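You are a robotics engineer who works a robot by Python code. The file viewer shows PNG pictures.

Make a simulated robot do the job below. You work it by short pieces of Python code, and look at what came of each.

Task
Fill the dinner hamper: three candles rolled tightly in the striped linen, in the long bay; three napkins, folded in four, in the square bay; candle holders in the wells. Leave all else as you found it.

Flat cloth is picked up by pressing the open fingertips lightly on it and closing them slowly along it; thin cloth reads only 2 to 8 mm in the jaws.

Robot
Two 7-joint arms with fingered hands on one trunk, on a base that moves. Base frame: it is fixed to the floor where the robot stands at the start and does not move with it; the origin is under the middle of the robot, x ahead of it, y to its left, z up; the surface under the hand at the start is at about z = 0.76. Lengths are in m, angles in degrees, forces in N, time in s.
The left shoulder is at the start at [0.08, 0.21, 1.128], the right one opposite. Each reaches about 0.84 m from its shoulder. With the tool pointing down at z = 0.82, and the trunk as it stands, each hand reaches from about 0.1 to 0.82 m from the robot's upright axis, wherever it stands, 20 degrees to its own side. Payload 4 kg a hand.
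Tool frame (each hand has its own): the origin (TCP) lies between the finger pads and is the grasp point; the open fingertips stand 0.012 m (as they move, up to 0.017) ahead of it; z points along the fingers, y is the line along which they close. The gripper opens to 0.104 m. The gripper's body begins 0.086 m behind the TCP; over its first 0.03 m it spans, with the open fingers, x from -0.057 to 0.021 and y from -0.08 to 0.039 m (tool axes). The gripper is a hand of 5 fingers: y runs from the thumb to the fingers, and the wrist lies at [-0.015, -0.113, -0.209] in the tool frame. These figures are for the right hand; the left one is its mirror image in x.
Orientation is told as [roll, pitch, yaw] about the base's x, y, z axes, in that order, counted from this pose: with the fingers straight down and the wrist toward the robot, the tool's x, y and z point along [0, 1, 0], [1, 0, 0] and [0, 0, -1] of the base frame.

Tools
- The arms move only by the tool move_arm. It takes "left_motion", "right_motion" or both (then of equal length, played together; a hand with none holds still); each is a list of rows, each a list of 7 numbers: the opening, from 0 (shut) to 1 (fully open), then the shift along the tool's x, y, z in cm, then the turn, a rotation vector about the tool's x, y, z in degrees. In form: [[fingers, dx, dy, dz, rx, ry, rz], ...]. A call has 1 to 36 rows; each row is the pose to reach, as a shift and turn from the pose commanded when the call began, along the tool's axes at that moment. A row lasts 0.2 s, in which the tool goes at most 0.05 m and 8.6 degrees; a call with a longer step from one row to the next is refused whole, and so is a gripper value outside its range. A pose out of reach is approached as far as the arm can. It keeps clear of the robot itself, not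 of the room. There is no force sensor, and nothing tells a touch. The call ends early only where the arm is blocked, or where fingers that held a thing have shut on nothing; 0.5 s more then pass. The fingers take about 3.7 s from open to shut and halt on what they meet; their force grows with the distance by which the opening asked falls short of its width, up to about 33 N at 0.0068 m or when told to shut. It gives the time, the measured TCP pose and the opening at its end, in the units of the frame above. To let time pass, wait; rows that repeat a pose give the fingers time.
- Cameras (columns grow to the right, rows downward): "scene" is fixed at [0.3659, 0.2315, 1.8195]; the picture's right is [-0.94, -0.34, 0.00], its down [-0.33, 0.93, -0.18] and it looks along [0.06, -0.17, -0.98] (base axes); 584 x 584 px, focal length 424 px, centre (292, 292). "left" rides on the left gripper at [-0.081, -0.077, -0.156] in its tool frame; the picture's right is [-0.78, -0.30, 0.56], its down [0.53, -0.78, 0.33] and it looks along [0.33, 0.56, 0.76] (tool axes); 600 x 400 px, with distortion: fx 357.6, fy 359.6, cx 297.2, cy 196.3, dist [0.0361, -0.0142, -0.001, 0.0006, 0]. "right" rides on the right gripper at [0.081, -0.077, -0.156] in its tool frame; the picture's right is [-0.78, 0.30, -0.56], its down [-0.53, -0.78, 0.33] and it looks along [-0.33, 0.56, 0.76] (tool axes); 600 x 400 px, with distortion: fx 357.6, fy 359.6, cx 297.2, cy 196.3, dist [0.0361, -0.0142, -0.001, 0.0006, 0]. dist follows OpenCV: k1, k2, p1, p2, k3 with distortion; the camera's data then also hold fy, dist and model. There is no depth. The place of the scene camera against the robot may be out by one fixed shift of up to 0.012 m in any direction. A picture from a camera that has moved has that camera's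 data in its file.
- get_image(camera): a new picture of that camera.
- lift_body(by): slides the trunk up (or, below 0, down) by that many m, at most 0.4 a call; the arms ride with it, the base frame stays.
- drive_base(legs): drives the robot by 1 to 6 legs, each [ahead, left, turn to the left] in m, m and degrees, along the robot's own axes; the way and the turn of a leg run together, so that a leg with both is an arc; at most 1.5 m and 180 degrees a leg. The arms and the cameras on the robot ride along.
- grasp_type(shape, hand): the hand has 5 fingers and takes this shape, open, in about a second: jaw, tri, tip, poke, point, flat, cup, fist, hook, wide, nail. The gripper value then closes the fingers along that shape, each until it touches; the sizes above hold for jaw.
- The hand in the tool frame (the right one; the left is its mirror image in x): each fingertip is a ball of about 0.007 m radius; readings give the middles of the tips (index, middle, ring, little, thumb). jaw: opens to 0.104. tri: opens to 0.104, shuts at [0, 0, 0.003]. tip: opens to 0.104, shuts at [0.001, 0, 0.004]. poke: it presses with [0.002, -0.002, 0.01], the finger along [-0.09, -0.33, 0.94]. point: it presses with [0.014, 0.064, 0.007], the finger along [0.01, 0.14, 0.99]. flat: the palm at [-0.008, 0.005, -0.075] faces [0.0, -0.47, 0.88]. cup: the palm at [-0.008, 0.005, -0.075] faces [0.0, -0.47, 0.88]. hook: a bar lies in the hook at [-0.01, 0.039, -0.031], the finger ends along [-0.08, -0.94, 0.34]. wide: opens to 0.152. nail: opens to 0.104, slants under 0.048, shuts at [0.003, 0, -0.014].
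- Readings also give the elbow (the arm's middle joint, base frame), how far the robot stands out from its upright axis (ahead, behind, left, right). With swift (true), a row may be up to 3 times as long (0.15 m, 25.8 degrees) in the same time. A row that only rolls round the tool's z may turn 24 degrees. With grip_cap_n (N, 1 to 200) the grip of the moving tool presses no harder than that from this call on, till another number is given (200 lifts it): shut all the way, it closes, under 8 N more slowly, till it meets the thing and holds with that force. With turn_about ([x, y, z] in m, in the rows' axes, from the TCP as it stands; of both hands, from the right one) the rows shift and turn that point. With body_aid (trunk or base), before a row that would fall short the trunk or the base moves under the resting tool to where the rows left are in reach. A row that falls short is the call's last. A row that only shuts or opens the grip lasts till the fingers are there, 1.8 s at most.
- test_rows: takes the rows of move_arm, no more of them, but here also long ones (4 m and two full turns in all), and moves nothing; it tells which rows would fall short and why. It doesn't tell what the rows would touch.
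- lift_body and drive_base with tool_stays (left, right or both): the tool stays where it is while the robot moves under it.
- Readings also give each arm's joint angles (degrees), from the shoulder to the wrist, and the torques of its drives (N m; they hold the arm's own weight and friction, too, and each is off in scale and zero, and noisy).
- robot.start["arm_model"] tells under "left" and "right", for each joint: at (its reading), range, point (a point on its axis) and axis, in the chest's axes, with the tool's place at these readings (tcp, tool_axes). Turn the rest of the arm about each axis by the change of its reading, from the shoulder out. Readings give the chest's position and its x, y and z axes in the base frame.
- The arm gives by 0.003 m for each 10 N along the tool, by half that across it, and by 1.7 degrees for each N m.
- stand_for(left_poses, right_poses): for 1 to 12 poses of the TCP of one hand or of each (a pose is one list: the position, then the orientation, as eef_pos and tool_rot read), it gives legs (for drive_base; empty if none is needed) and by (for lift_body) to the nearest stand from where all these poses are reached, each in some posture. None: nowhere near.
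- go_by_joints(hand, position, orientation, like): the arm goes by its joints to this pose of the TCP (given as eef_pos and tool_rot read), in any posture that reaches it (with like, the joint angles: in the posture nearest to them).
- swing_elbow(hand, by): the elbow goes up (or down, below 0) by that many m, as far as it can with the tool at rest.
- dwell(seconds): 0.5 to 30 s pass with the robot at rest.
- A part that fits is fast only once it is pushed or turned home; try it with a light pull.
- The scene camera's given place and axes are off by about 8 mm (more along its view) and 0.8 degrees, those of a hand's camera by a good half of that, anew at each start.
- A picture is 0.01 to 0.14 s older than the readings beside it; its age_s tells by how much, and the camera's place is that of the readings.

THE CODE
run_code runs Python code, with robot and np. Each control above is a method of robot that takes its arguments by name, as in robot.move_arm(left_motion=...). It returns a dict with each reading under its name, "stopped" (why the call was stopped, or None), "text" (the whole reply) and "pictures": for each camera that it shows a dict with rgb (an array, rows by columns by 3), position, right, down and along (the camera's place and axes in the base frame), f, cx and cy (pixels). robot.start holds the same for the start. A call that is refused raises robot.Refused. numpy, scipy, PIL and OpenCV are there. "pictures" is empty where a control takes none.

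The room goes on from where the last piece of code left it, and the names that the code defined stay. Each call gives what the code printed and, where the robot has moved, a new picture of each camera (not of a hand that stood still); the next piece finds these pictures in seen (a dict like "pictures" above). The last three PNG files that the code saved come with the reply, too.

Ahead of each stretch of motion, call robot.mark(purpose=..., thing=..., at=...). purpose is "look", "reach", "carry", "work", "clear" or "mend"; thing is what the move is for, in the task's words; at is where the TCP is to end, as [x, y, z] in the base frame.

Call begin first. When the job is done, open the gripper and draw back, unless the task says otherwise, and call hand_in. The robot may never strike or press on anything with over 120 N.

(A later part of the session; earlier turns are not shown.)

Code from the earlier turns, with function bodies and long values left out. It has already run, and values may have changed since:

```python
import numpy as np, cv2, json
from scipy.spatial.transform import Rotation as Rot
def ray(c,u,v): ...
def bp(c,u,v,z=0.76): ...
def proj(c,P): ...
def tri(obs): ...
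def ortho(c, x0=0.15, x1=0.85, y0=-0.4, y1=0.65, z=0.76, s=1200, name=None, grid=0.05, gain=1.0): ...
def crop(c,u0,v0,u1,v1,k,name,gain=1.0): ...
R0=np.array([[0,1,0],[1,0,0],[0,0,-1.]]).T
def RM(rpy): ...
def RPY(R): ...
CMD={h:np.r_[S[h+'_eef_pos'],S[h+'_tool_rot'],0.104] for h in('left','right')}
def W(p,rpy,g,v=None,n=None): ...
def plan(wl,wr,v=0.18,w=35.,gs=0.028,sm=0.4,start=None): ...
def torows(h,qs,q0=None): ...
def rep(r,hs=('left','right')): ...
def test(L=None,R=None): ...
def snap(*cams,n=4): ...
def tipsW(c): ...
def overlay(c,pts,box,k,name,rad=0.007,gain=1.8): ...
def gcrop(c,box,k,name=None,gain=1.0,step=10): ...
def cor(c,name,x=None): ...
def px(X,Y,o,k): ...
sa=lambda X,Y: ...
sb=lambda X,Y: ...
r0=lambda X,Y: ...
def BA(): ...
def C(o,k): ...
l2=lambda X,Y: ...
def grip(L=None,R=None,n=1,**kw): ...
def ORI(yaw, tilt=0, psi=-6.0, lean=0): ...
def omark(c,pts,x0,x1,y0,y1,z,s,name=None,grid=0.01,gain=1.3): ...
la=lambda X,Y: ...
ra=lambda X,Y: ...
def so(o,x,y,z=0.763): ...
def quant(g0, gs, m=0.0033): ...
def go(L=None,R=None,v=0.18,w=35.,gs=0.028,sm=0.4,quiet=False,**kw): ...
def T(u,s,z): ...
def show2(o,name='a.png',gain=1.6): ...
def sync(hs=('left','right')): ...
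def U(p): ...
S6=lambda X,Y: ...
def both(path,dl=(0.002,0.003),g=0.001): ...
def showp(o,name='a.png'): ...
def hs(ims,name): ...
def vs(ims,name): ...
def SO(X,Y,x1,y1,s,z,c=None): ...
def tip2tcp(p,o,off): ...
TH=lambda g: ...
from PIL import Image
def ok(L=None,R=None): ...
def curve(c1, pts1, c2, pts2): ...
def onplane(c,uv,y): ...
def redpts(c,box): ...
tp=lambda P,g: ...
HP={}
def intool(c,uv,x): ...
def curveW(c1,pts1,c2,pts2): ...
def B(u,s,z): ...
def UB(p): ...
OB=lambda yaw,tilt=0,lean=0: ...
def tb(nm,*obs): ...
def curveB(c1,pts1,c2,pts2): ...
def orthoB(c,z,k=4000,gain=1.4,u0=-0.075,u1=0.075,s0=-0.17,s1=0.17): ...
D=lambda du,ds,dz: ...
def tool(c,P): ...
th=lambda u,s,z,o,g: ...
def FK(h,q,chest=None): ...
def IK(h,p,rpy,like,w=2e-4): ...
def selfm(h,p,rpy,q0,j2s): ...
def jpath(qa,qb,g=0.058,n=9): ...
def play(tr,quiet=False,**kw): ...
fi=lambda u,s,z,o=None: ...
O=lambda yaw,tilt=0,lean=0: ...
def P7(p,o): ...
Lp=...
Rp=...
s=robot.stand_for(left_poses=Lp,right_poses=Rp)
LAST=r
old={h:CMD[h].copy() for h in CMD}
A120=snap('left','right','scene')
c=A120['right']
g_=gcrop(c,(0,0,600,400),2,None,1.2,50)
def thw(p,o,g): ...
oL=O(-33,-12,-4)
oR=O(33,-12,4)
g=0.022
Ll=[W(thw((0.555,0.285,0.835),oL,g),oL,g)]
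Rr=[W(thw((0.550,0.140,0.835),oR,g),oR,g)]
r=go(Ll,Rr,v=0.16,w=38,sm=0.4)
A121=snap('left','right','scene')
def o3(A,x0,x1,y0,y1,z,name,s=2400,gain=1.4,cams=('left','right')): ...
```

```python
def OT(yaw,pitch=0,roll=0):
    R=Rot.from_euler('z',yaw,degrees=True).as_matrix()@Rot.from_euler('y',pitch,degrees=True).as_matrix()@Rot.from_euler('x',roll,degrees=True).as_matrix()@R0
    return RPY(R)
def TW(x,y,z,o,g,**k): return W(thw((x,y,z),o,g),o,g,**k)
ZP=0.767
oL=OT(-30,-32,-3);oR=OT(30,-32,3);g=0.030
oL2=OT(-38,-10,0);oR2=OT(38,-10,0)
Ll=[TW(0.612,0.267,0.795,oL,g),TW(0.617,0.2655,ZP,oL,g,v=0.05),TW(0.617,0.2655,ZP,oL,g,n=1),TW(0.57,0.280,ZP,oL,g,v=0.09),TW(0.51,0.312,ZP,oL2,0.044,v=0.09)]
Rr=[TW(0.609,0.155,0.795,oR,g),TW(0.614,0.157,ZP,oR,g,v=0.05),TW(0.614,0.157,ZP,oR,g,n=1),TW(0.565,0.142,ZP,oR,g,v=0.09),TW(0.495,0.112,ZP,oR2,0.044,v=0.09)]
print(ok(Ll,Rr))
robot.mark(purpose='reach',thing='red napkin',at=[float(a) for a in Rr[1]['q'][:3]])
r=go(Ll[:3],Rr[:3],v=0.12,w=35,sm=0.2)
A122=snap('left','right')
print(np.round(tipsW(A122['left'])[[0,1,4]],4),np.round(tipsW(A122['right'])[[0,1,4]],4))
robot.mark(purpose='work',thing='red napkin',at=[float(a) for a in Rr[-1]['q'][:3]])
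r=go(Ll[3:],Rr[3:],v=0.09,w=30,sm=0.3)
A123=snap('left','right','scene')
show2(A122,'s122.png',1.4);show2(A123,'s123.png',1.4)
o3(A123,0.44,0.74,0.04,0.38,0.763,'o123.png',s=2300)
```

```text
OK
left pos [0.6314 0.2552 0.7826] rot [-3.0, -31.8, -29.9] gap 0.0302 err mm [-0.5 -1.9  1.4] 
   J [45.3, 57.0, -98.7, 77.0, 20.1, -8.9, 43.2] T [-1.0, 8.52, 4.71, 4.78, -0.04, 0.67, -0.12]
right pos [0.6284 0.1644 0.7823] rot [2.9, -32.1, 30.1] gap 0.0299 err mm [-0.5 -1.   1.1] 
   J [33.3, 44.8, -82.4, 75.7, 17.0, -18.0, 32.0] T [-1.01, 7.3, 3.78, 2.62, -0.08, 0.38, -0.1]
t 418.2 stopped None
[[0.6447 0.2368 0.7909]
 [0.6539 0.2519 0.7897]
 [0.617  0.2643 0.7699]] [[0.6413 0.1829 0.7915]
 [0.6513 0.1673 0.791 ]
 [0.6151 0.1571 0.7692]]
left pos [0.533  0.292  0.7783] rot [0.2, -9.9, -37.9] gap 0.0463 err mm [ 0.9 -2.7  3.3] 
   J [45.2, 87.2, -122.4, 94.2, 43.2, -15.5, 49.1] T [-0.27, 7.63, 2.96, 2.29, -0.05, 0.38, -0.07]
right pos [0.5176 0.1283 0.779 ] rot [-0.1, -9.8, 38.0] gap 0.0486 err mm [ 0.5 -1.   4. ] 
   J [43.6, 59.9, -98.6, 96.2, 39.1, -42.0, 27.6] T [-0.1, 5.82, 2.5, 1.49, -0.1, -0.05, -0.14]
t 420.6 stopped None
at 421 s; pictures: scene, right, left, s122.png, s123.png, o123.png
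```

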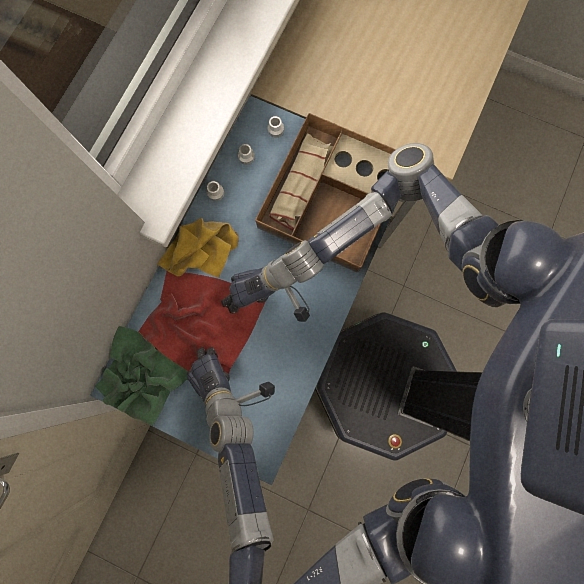

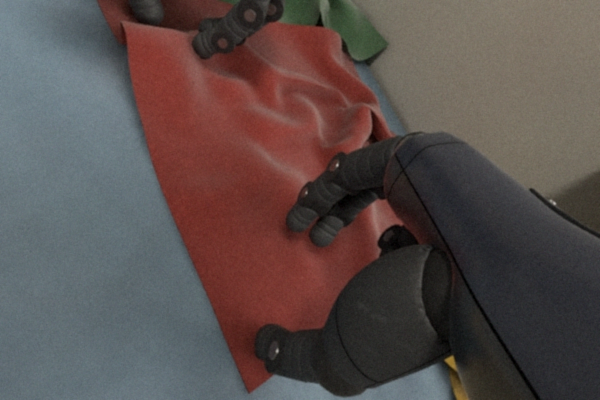

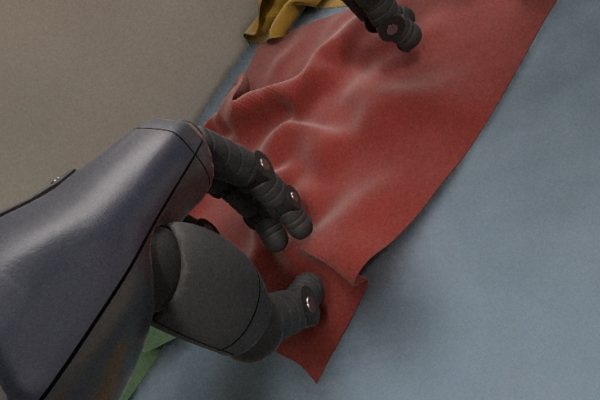

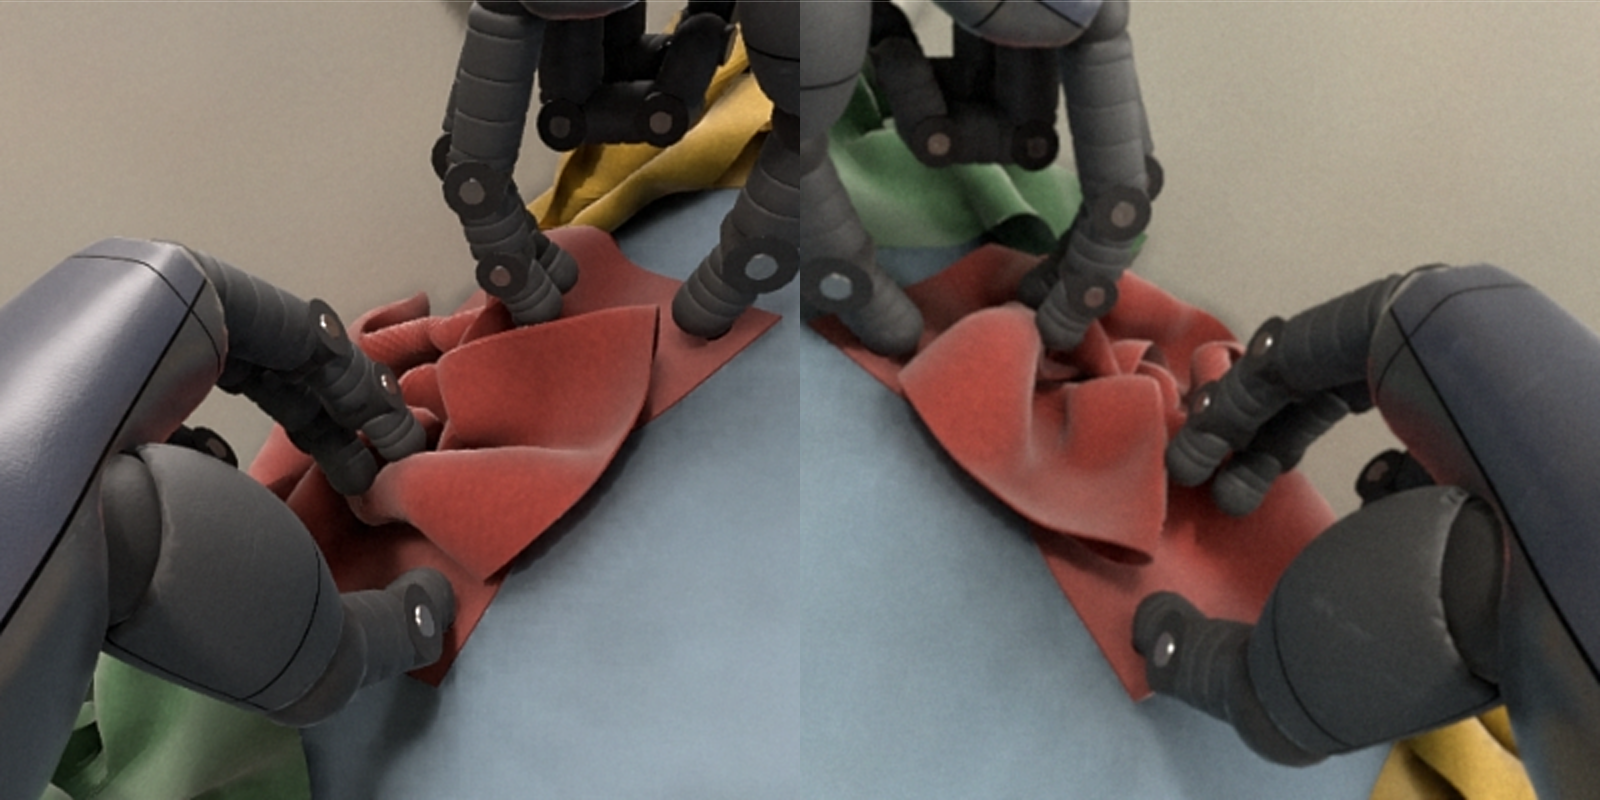

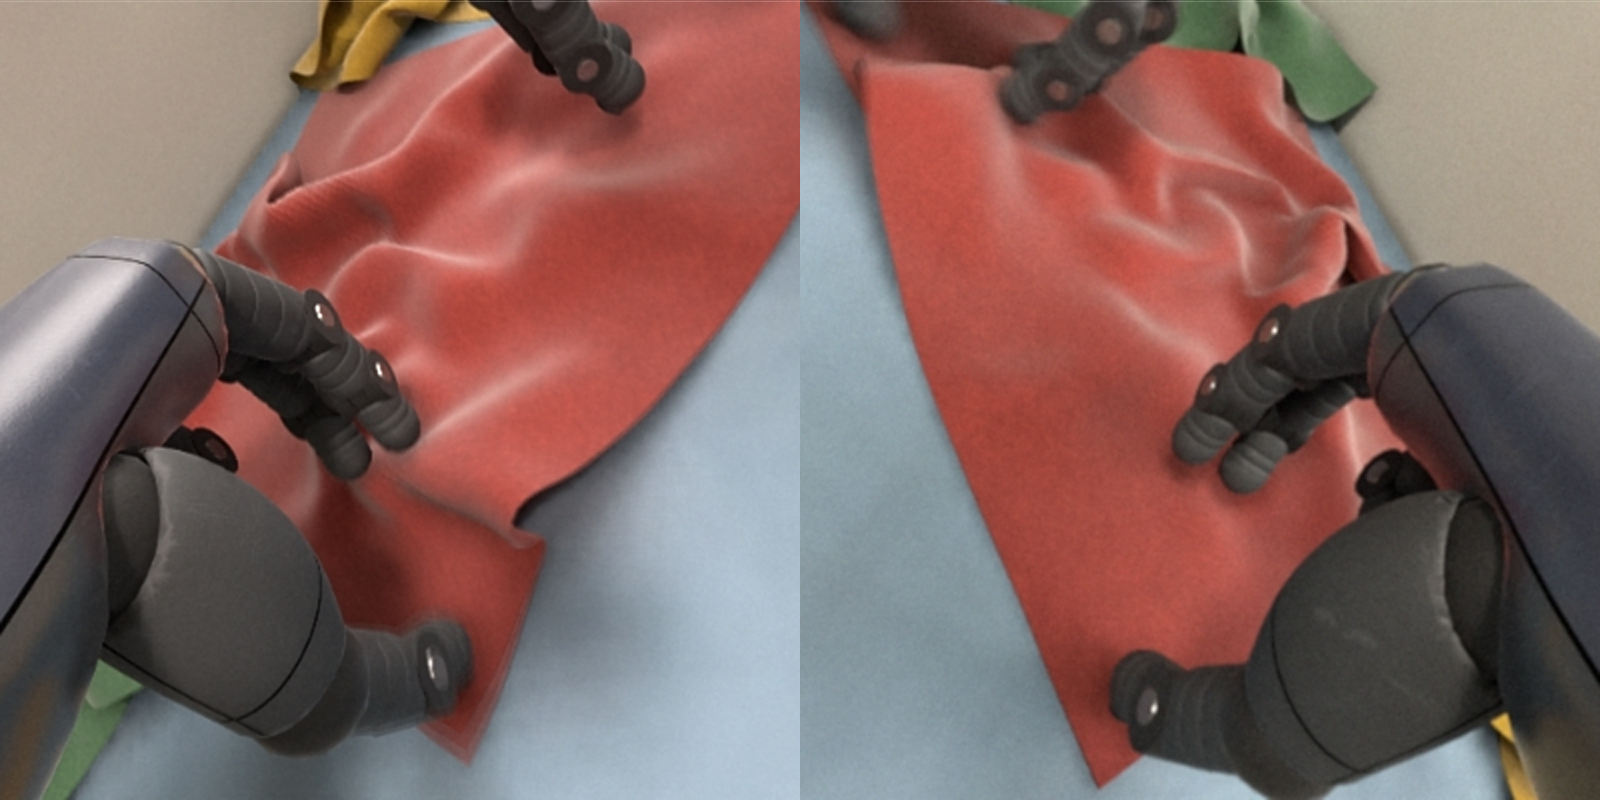

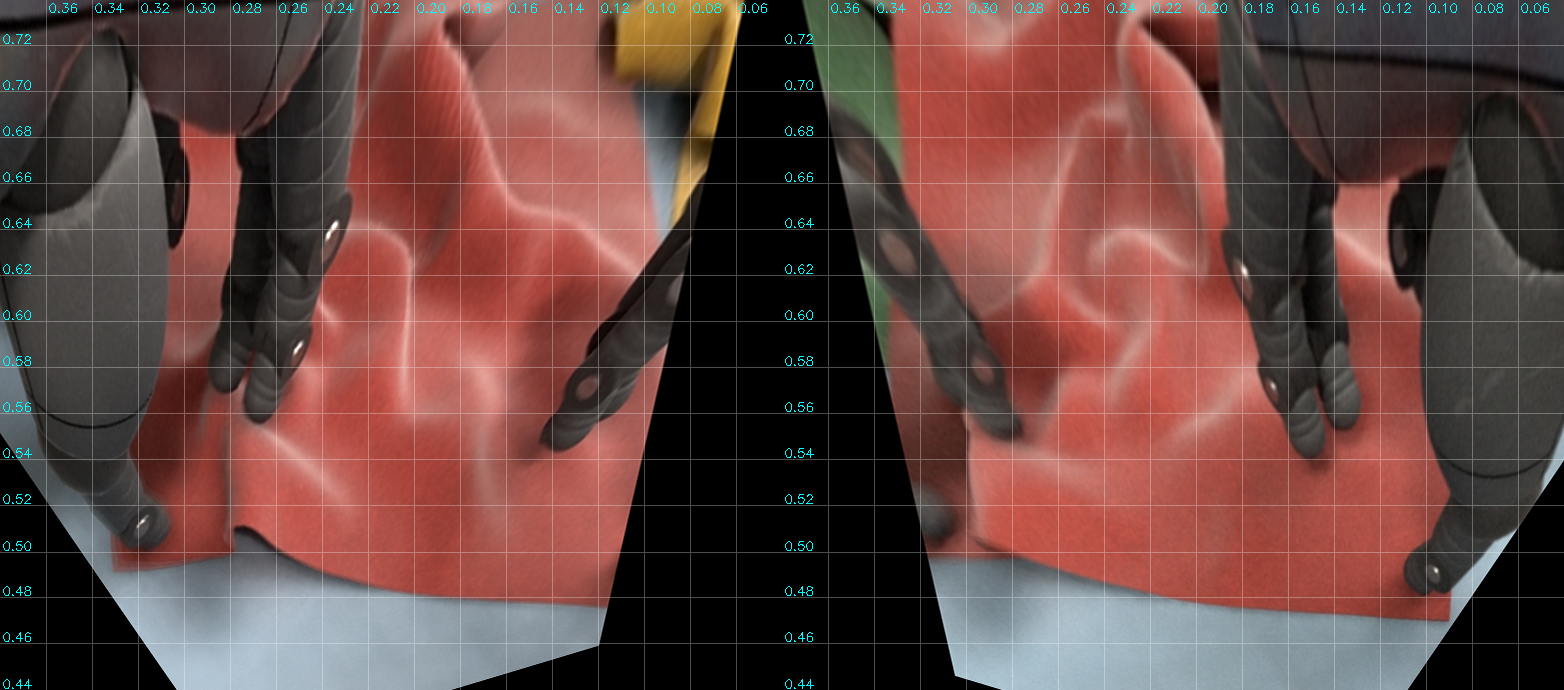

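```python
ZP=0.7688
oL3=OT(-20,-12,0);oR3=OT(12,-12,0)
Ll=[TW(0.50,0.322,ZP,oL2,0.044),TW(0.42,0.3325,ZP,oL3,0.046)]
Rr=[TW(0.485,0.108,ZP,oR2,0.044),TW(0.402,0.1095,ZP,oR3,0.046)]
print(ok(Ll,Rr))
robot.mark(purpose='work',thing='red napkin',at=[float(a) for a in Rr[-1]['q'][:3]])
r=go(Ll,Rr,v=0.09,w=30,sm=0.3)
A124=snap('left','right','scene')
show2(A124,'s124.png',1.4)
o3(A124,0.34,0.74,0.04,0.40,0.763,'o124.png',s=2100)
ortho(A124['scene'],0.3,0.8,0.0,0.5,z=0.763,s=2000,name='n124.png',grid=0.05,gain=1.4)
```

```text
OK
left pos [0.447  0.321  0.7791] rot [0.0, -12.0, -19.9] gap 0.0465 err mm [ 0.  -1.7  1.1] 
   J [69.8, 64.6, -118.5, 117.0, 13.0, -44.5, 58.3] T [-0.83, 5.99, 3.55, 4.94, -0.32, 0.34, -0.14]
right pos [0.4302 0.115  0.7797] rot [0.1, -12.1, 12.0] gap 0.0471 err mm [ 0.1 -0.5  1.7] 
   J [56.5, 35.9, -109.3, 116.8, -5.0, -70.7, 55.4] T [0.09, 3.42, 2.45, 3.6, -0.51, 0.02, -0.13]
t 423.9 stopped None
at 424 s; pictures: scene, right, left, s124.png, o124.png, n124.png
```

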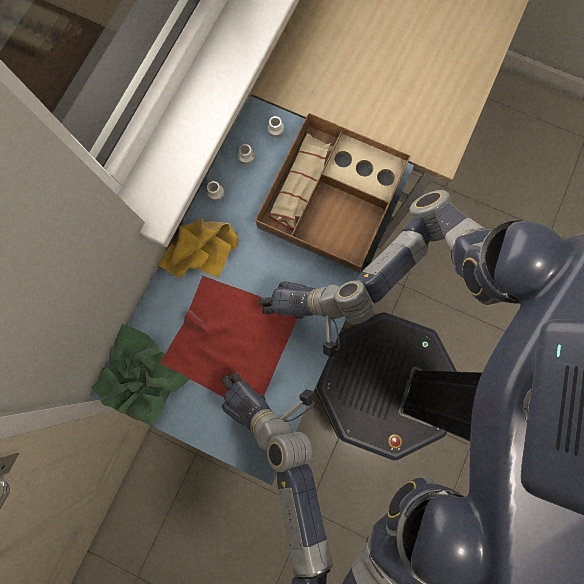

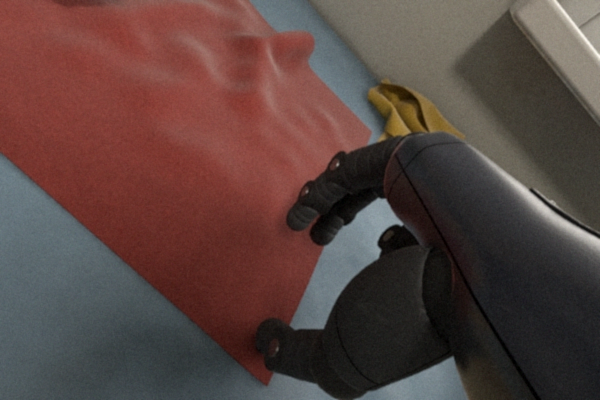

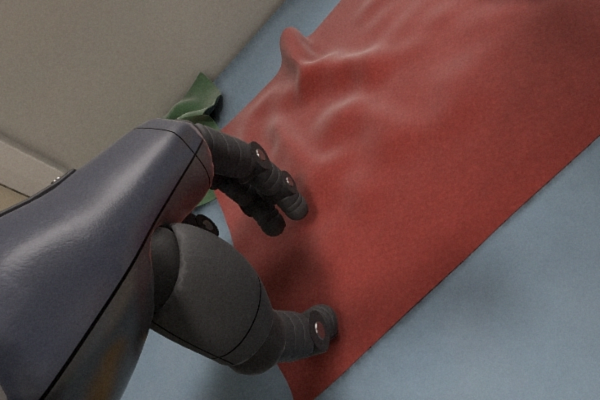

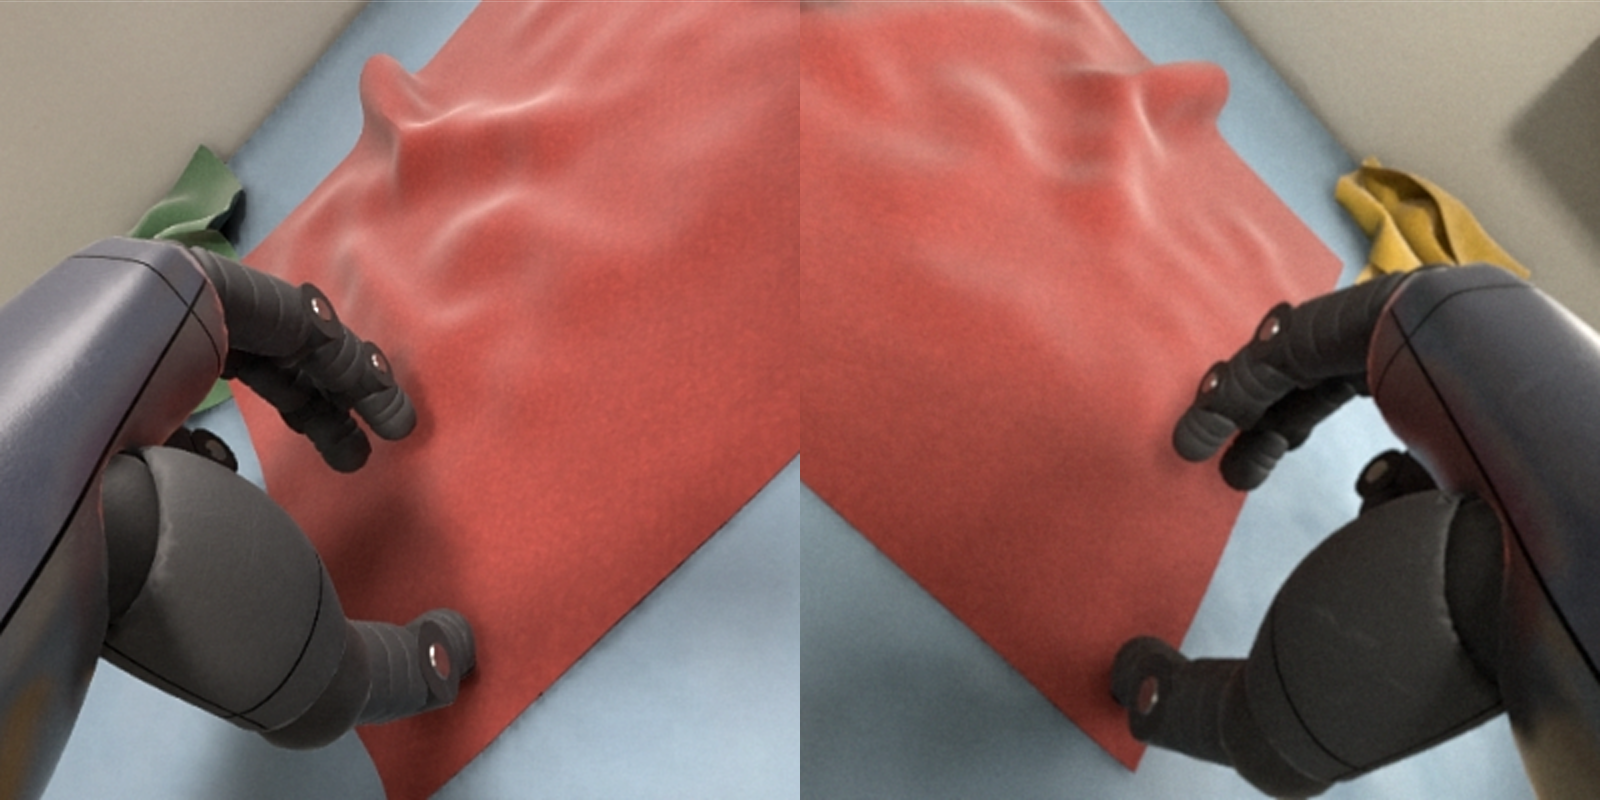

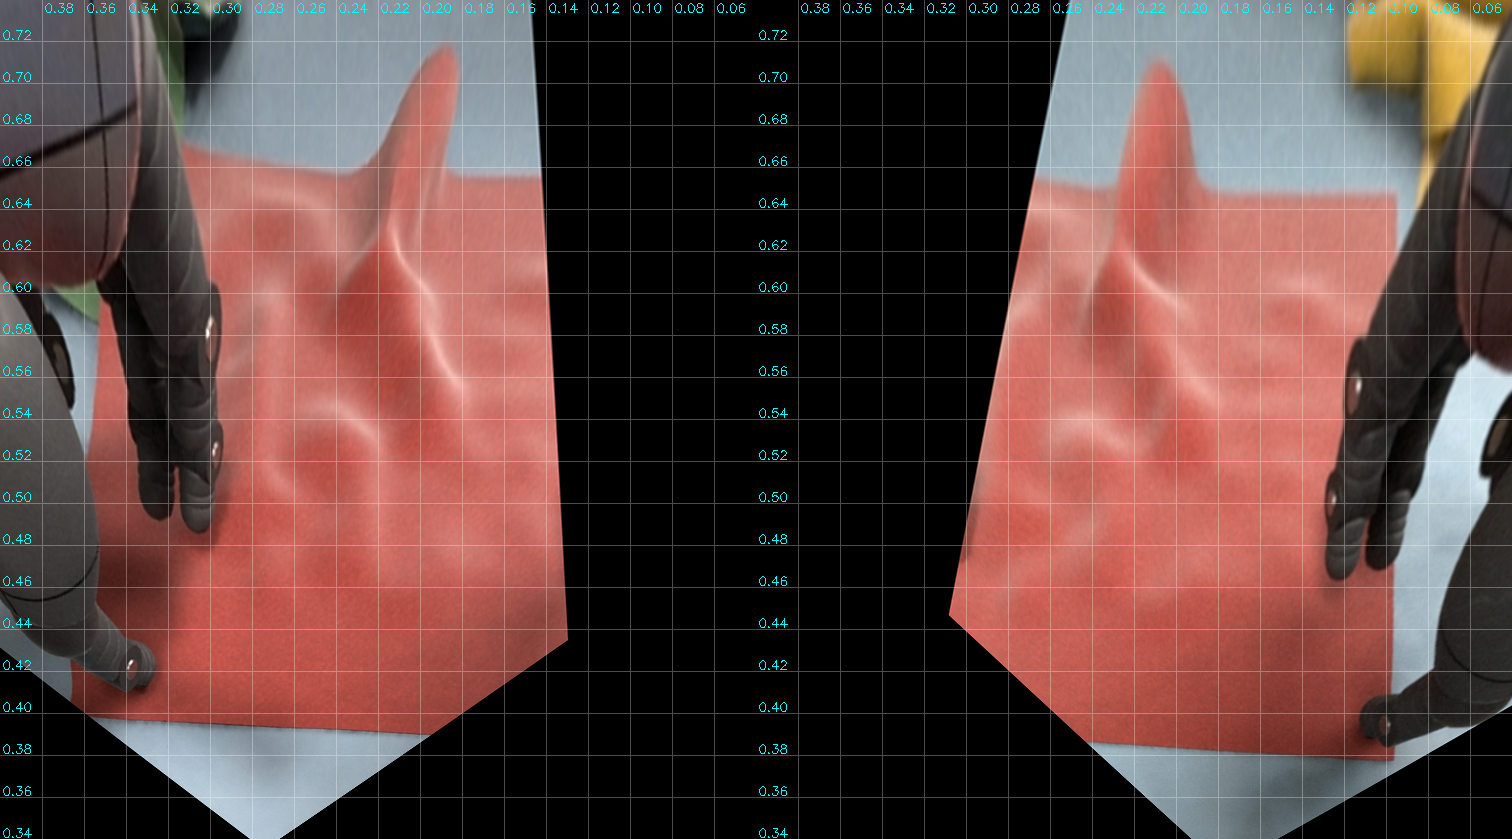

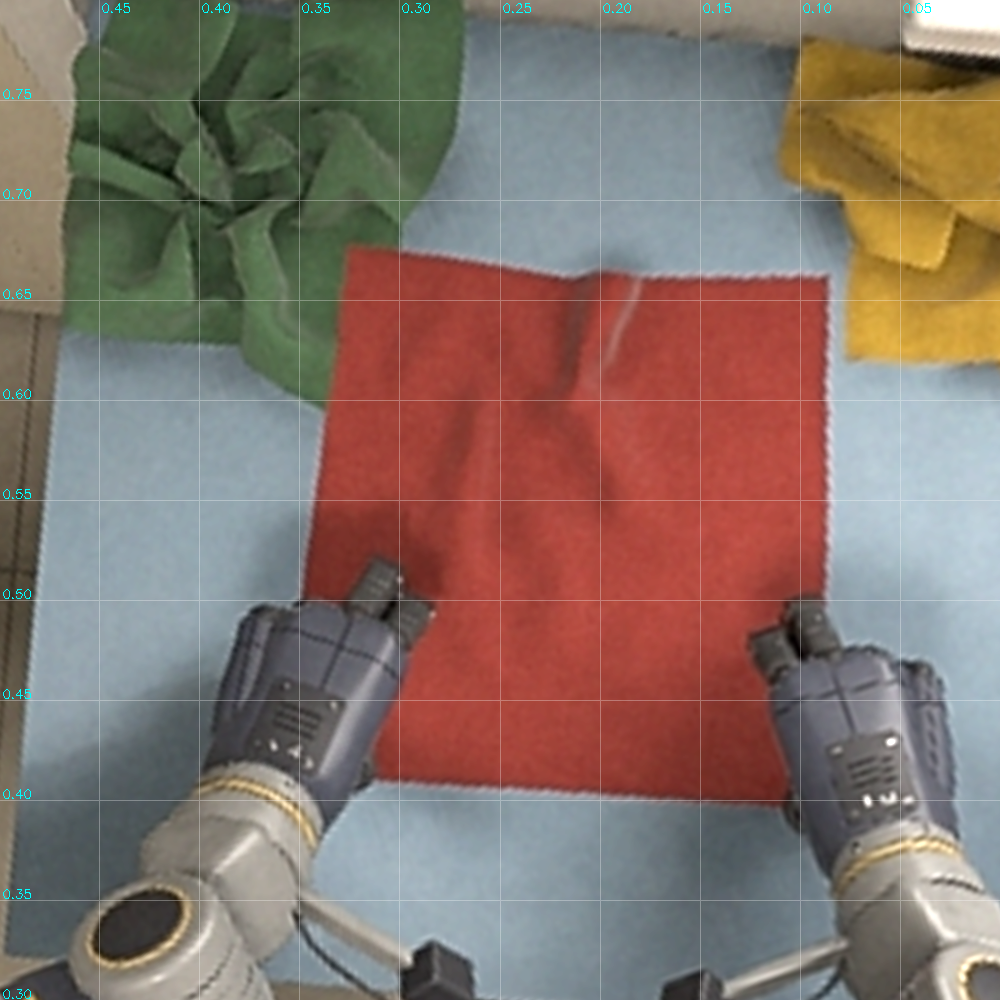

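```python
oL=OT(-7,-1.5,0);oR=OT(0,-1.5,0);g=0.05
pl=np.array([0.5292,0.3325,0.7712]);pr=np.array([0.5160,0.1180,0.7712])
UPZ=np.array([0,0,1.])
def cur(h,dz=0,g=None,**k): return W(CMD[h][:3]+UPZ*dz,CMD[h][3:6],CMD[h][6] if g is None else g,**k)
Ll=[cur('left',0.012,v=0.06),W(pl+UPZ*0.022,oL,g),W(pl,oL,g,v=0.04)]
Rr=[cur('right',0.012,v=0.06),W(pr+UPZ*0.022,oR,g),W(pr,oR,g,v=0.04)]
print(ok(Ll,Rr))
robot.mark(purpose='reach',thing='red napkin',at=[float(a) for a in pr])
r=go(Ll,Rr,v=0.14,w=35,sm=0.2)
A125=snap('left','right','scene')
print(np.round(tipsW(A125['left'])[[0,1,4]],4),np.round(tipsW(A125['right'])[[0,1,4]],4))
show2(A125,'s125.png',1.4)
o3(A125,0.34,0.74,0.04,0.40,0.763,'o125.png',s=2100)
ortho(A125['scene'],0.3,0.8,0.0,0.5,z=0.763,s=2000,name='n125.png',grid=0.05,gain=1.4)
```

```text
OK
left pos [0.5291 0.3303 0.7729] rot [0.0, -1.4, -6.9] gap 0.0486 err mm [-0.1 -2.2  1.7] 
   J [49.3, 69.6, -104.2, 98.1, 34.3, -55.9, 59.7] T [-0.56, 8.63, 4.91, 3.02, -0.31, 0.19, -0.15]
right pos [0.5158 0.117  0.7726] rot [0.2, -1.5, -0.2] gap 0.0497 err mm [-0.2 -1.   1.4] 
   J [27.8, 42.4, -77.7, 95.3, 10.5, -80.1, 56.2] T [-0.89, 6.55, 3.12, 2.48, -0.42, 0.11, -0.1]
t 426.0 stopped None
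[[0.5596 0.317  0.7696]
 [0.5615 0.335  0.7689]
 [0.4977 0.3341 0.769 ]] [[0.5477 0.1258 0.7691]
 [0.5485 0.1081 0.7693]
 [0.4825 0.117  0.7685]]
at 426 s; pictures: scene, right, left, s125.png, o125.png, n125.png
```

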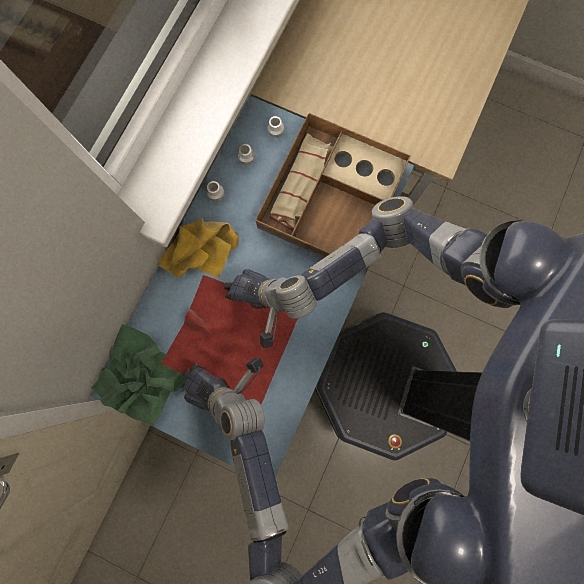

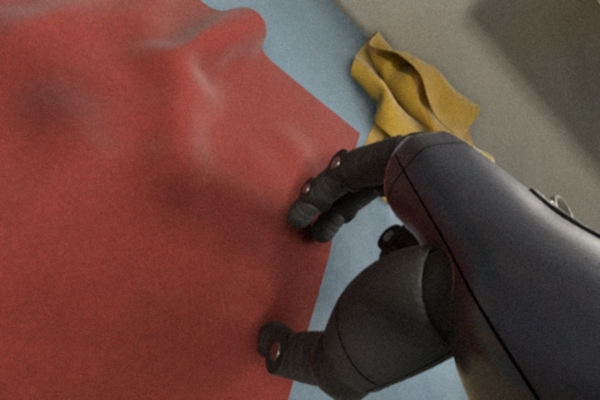

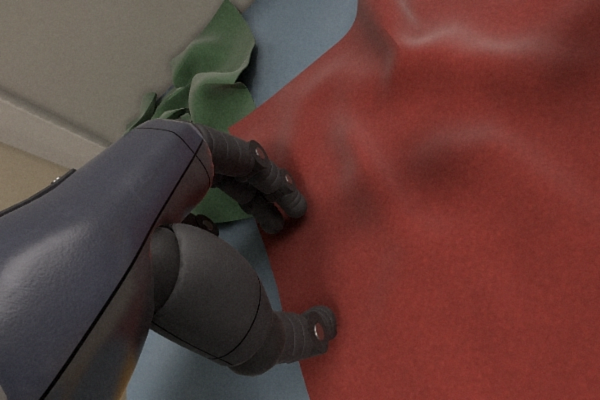

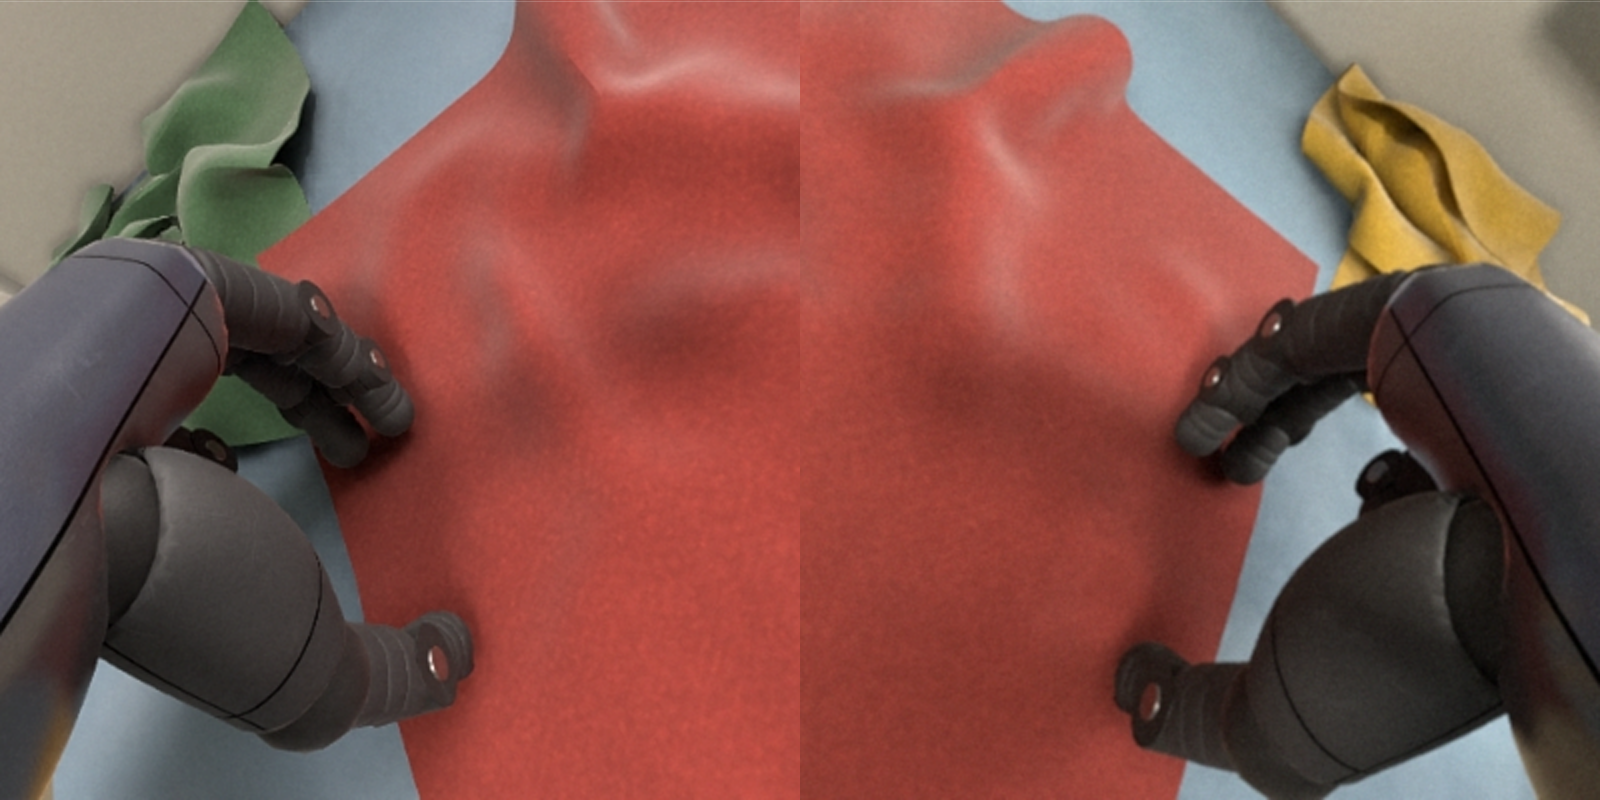

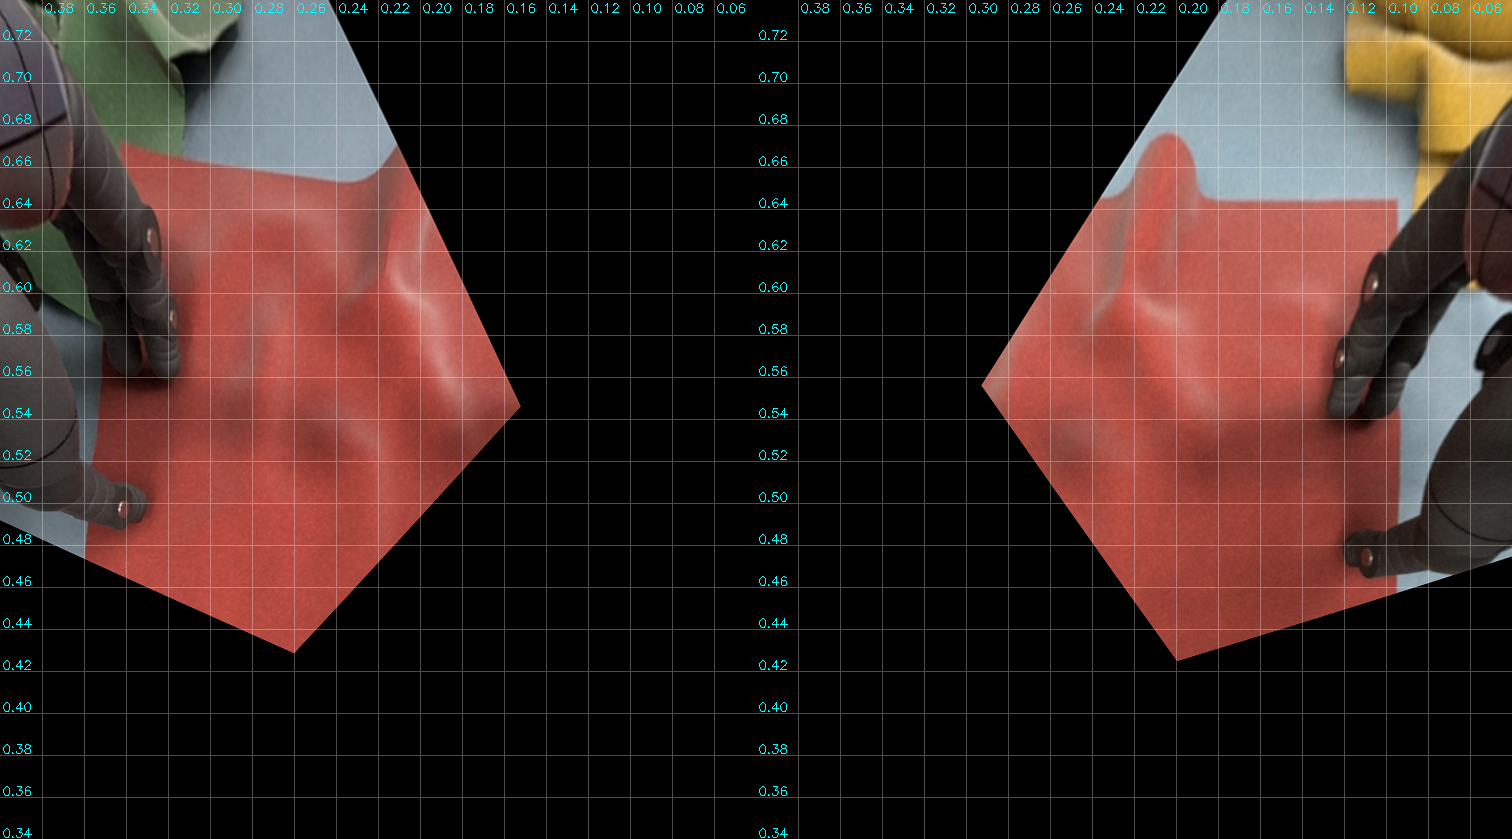

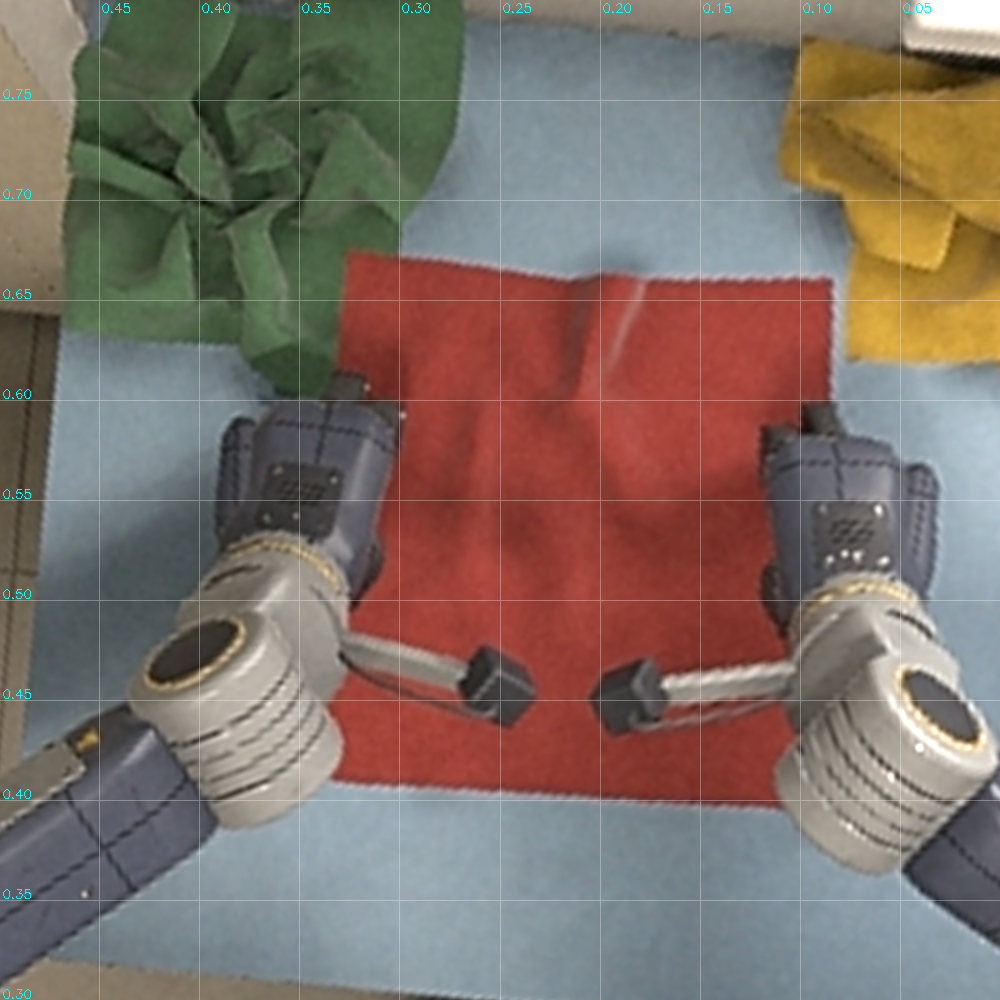

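```python
def gather(hs_,n=13,dz=-0.001,cap=10):
    a={h:[W(CMD[h][:3]+UPZ*dz,CMD[h][3:6],0.001,n=n)] for h in hs_}
    return go(a.get('left'),a.get('right'),sm=0.0001,grip_cap_n=cap)
robot.mark(purpose='reach',thing='red napkin',at=[float(a) for a in CMD['right'][:3]])
r=gather(['left','right'])
A126=snap('left','right','scene')
print(np.round(tipsW(A126['left'])[[0,1,4]],4),np.round(tipsW(A126['right'])[[0,1,4]],4))
show2(A126,'s126.png',1.6)
ortho(A126['scene'],0.3,0.8,0.0,0.5,z=0.763,s=2000,name='n126.png',grid=0.05,gain=1.4)
```

```text
left pos [0.529  0.3308 0.7707] rot [0.0, -1.4, -6.9] gap 0.0117 err mm [-0.2 -1.7  0.5] 
   J [49.4, 69.3, -104.5, 98.2, 33.8, -55.8, 59.8] T [-0.19, 8.26, 5.36, 4.17, -0.43, 0.34, -0.08]
right pos [0.5157 0.1171 0.7704] rot [0.2, -1.6, -0.1] gap 0.012 err mm [-0.3 -0.9  0.2] 
   J [28.0, 42.1, -78.1, 95.3, 10.1, -79.9, 56.3] T [-0.41, 6.47, 3.29, 3.2, -0.73, 0.43, -0.05]
t 431.1 stopped None
[[0.5393 0.3214 0.7689]
 [0.5405 0.3372 0.769 ]
 [0.5255 0.3295 0.7711]] [[0.5253 0.1247 0.768 ]
 [0.5248 0.1085 0.7692]
 [0.512  0.118  0.7705]]
at 431 s; pictures: scene, right, left, s126.png, n126.png
```

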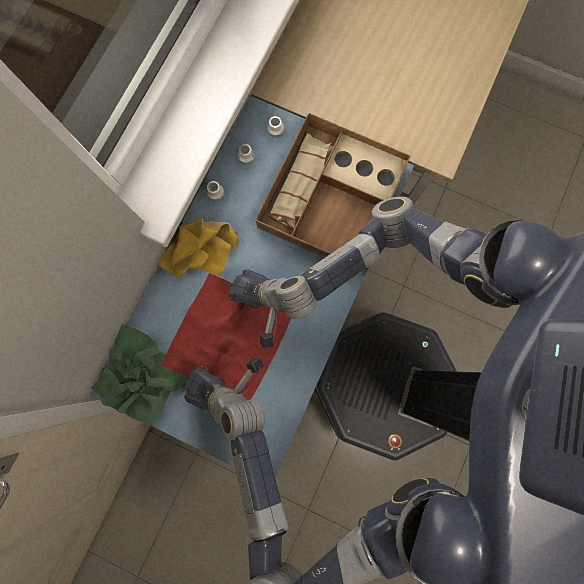

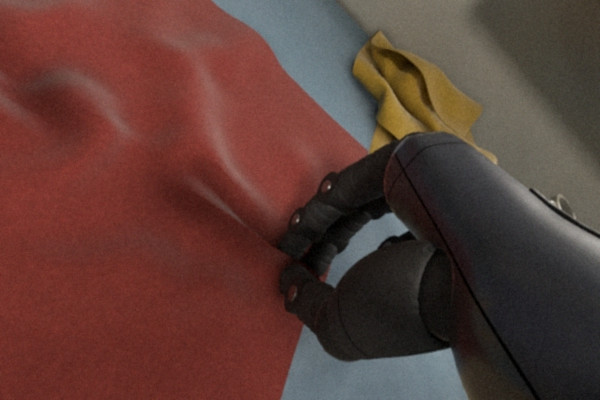

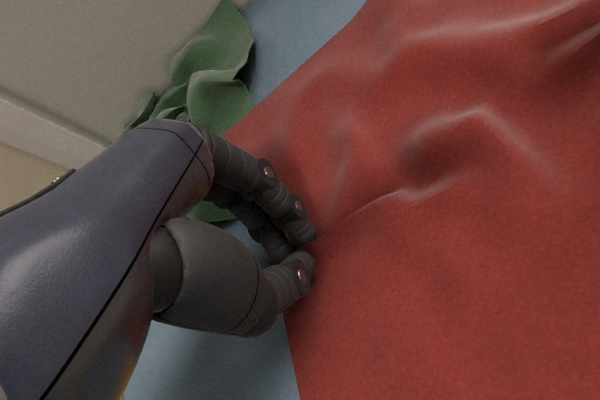

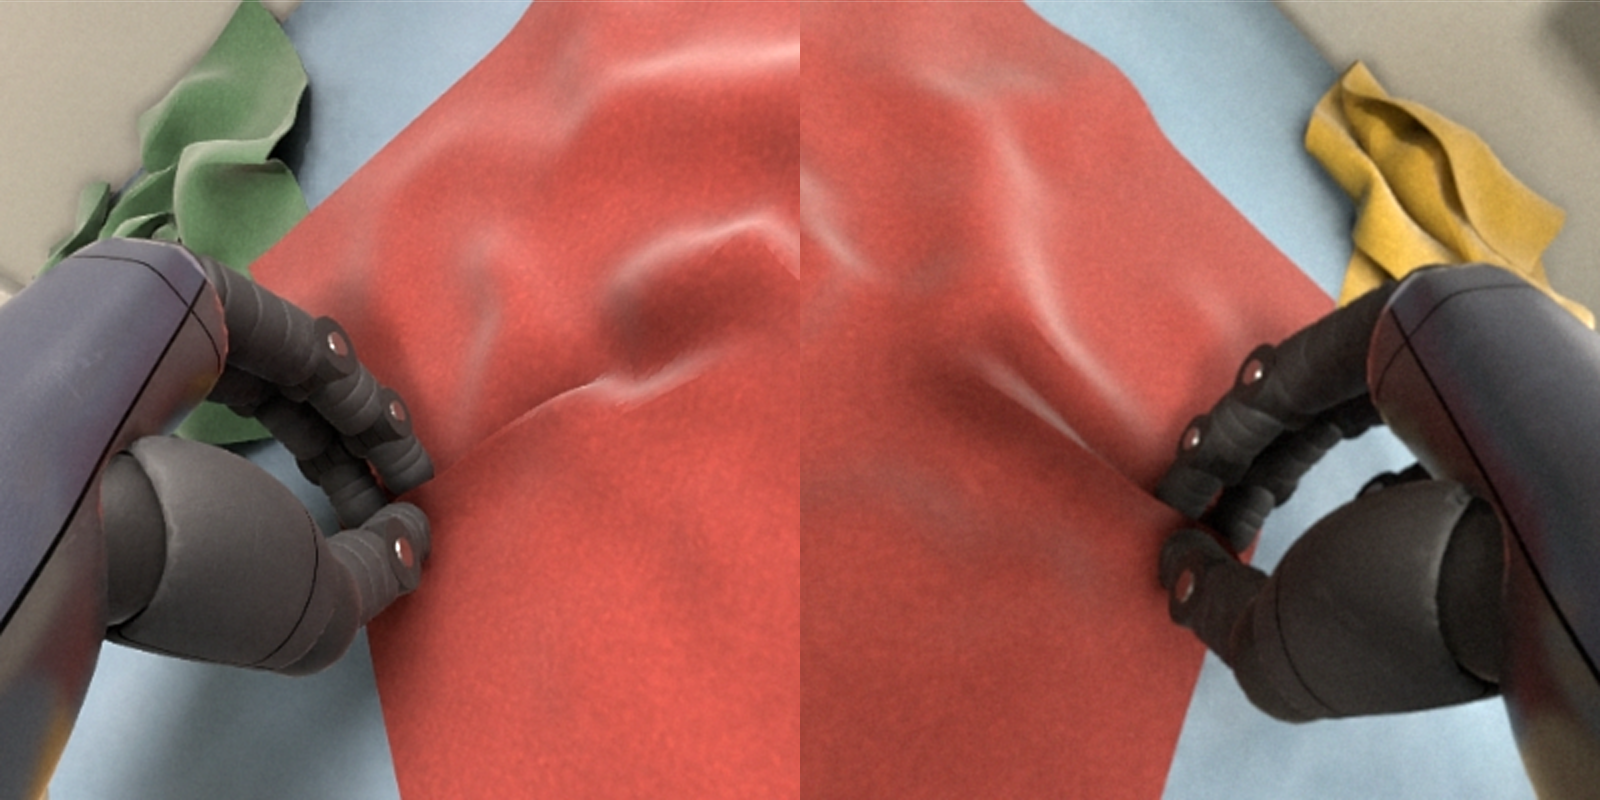

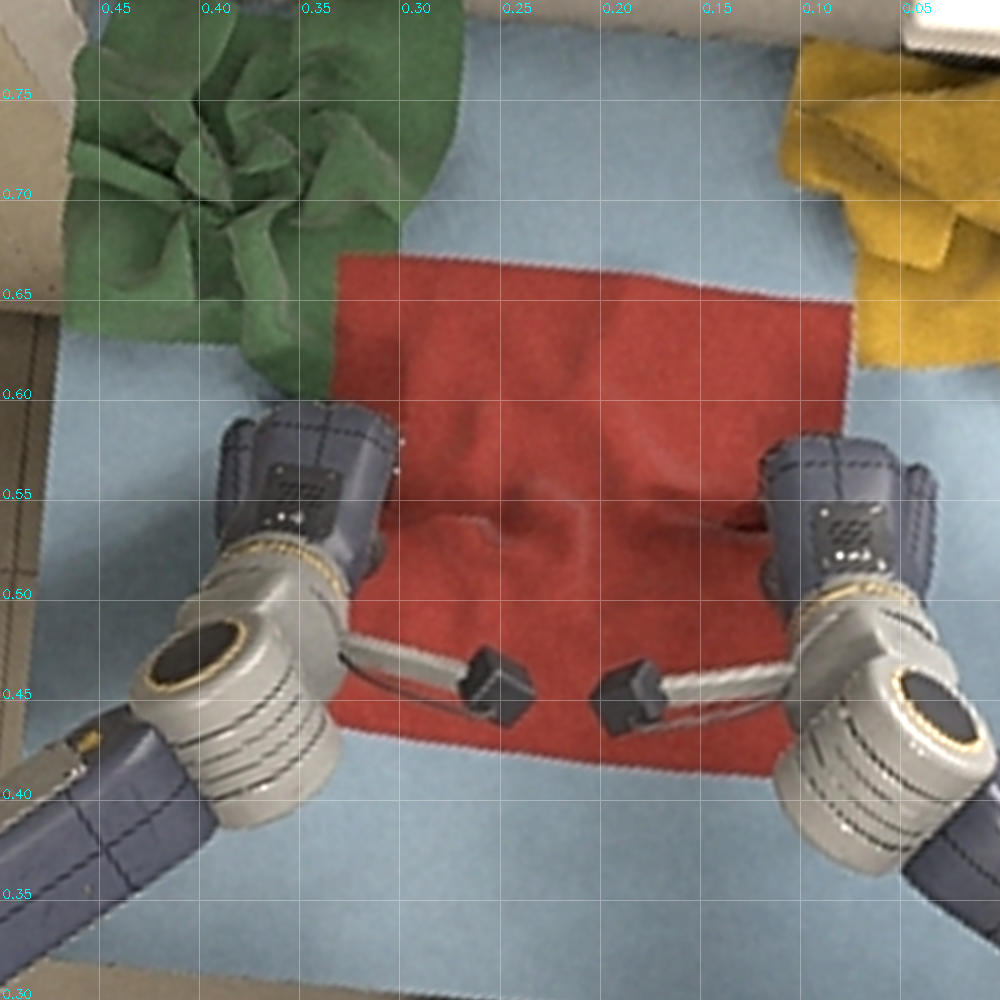

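```python
a=gcrop(A126['left'],(240,190,360,310),6,None,2.4,500);b=gcrop(A126['right'],(240,190,360,310),6,None,2.4,500)
Image.fromarray(np.hstack([a,b])).save('z126.png')
o3(A126,0.44,0.68,0.06,0.38,0.765,'o126.png',s=2400,gain=1.8)
print(LAST['left_fingertips'],LAST['right_fingertips'])
```

```text
[[-0.0081, 0.0113, 0.0021], [0.0077, 0.0106, 0.002], [0.025, -0.0063, -0.0645], [0.0358, -0.0058, -0.0703], [-0.0017, -0.0033, -0.0005]] [[0.0076, 0.0095, 0.0027], [-0.0086, 0.0091, 0.0014], [-0.0255, -0.0047, -0.0655], [-0.0369, -0.0064, -0.0699], [0.0009, -0.0037, -0.0002]]
at 431 s; pictures: z126.png, o126.png
```

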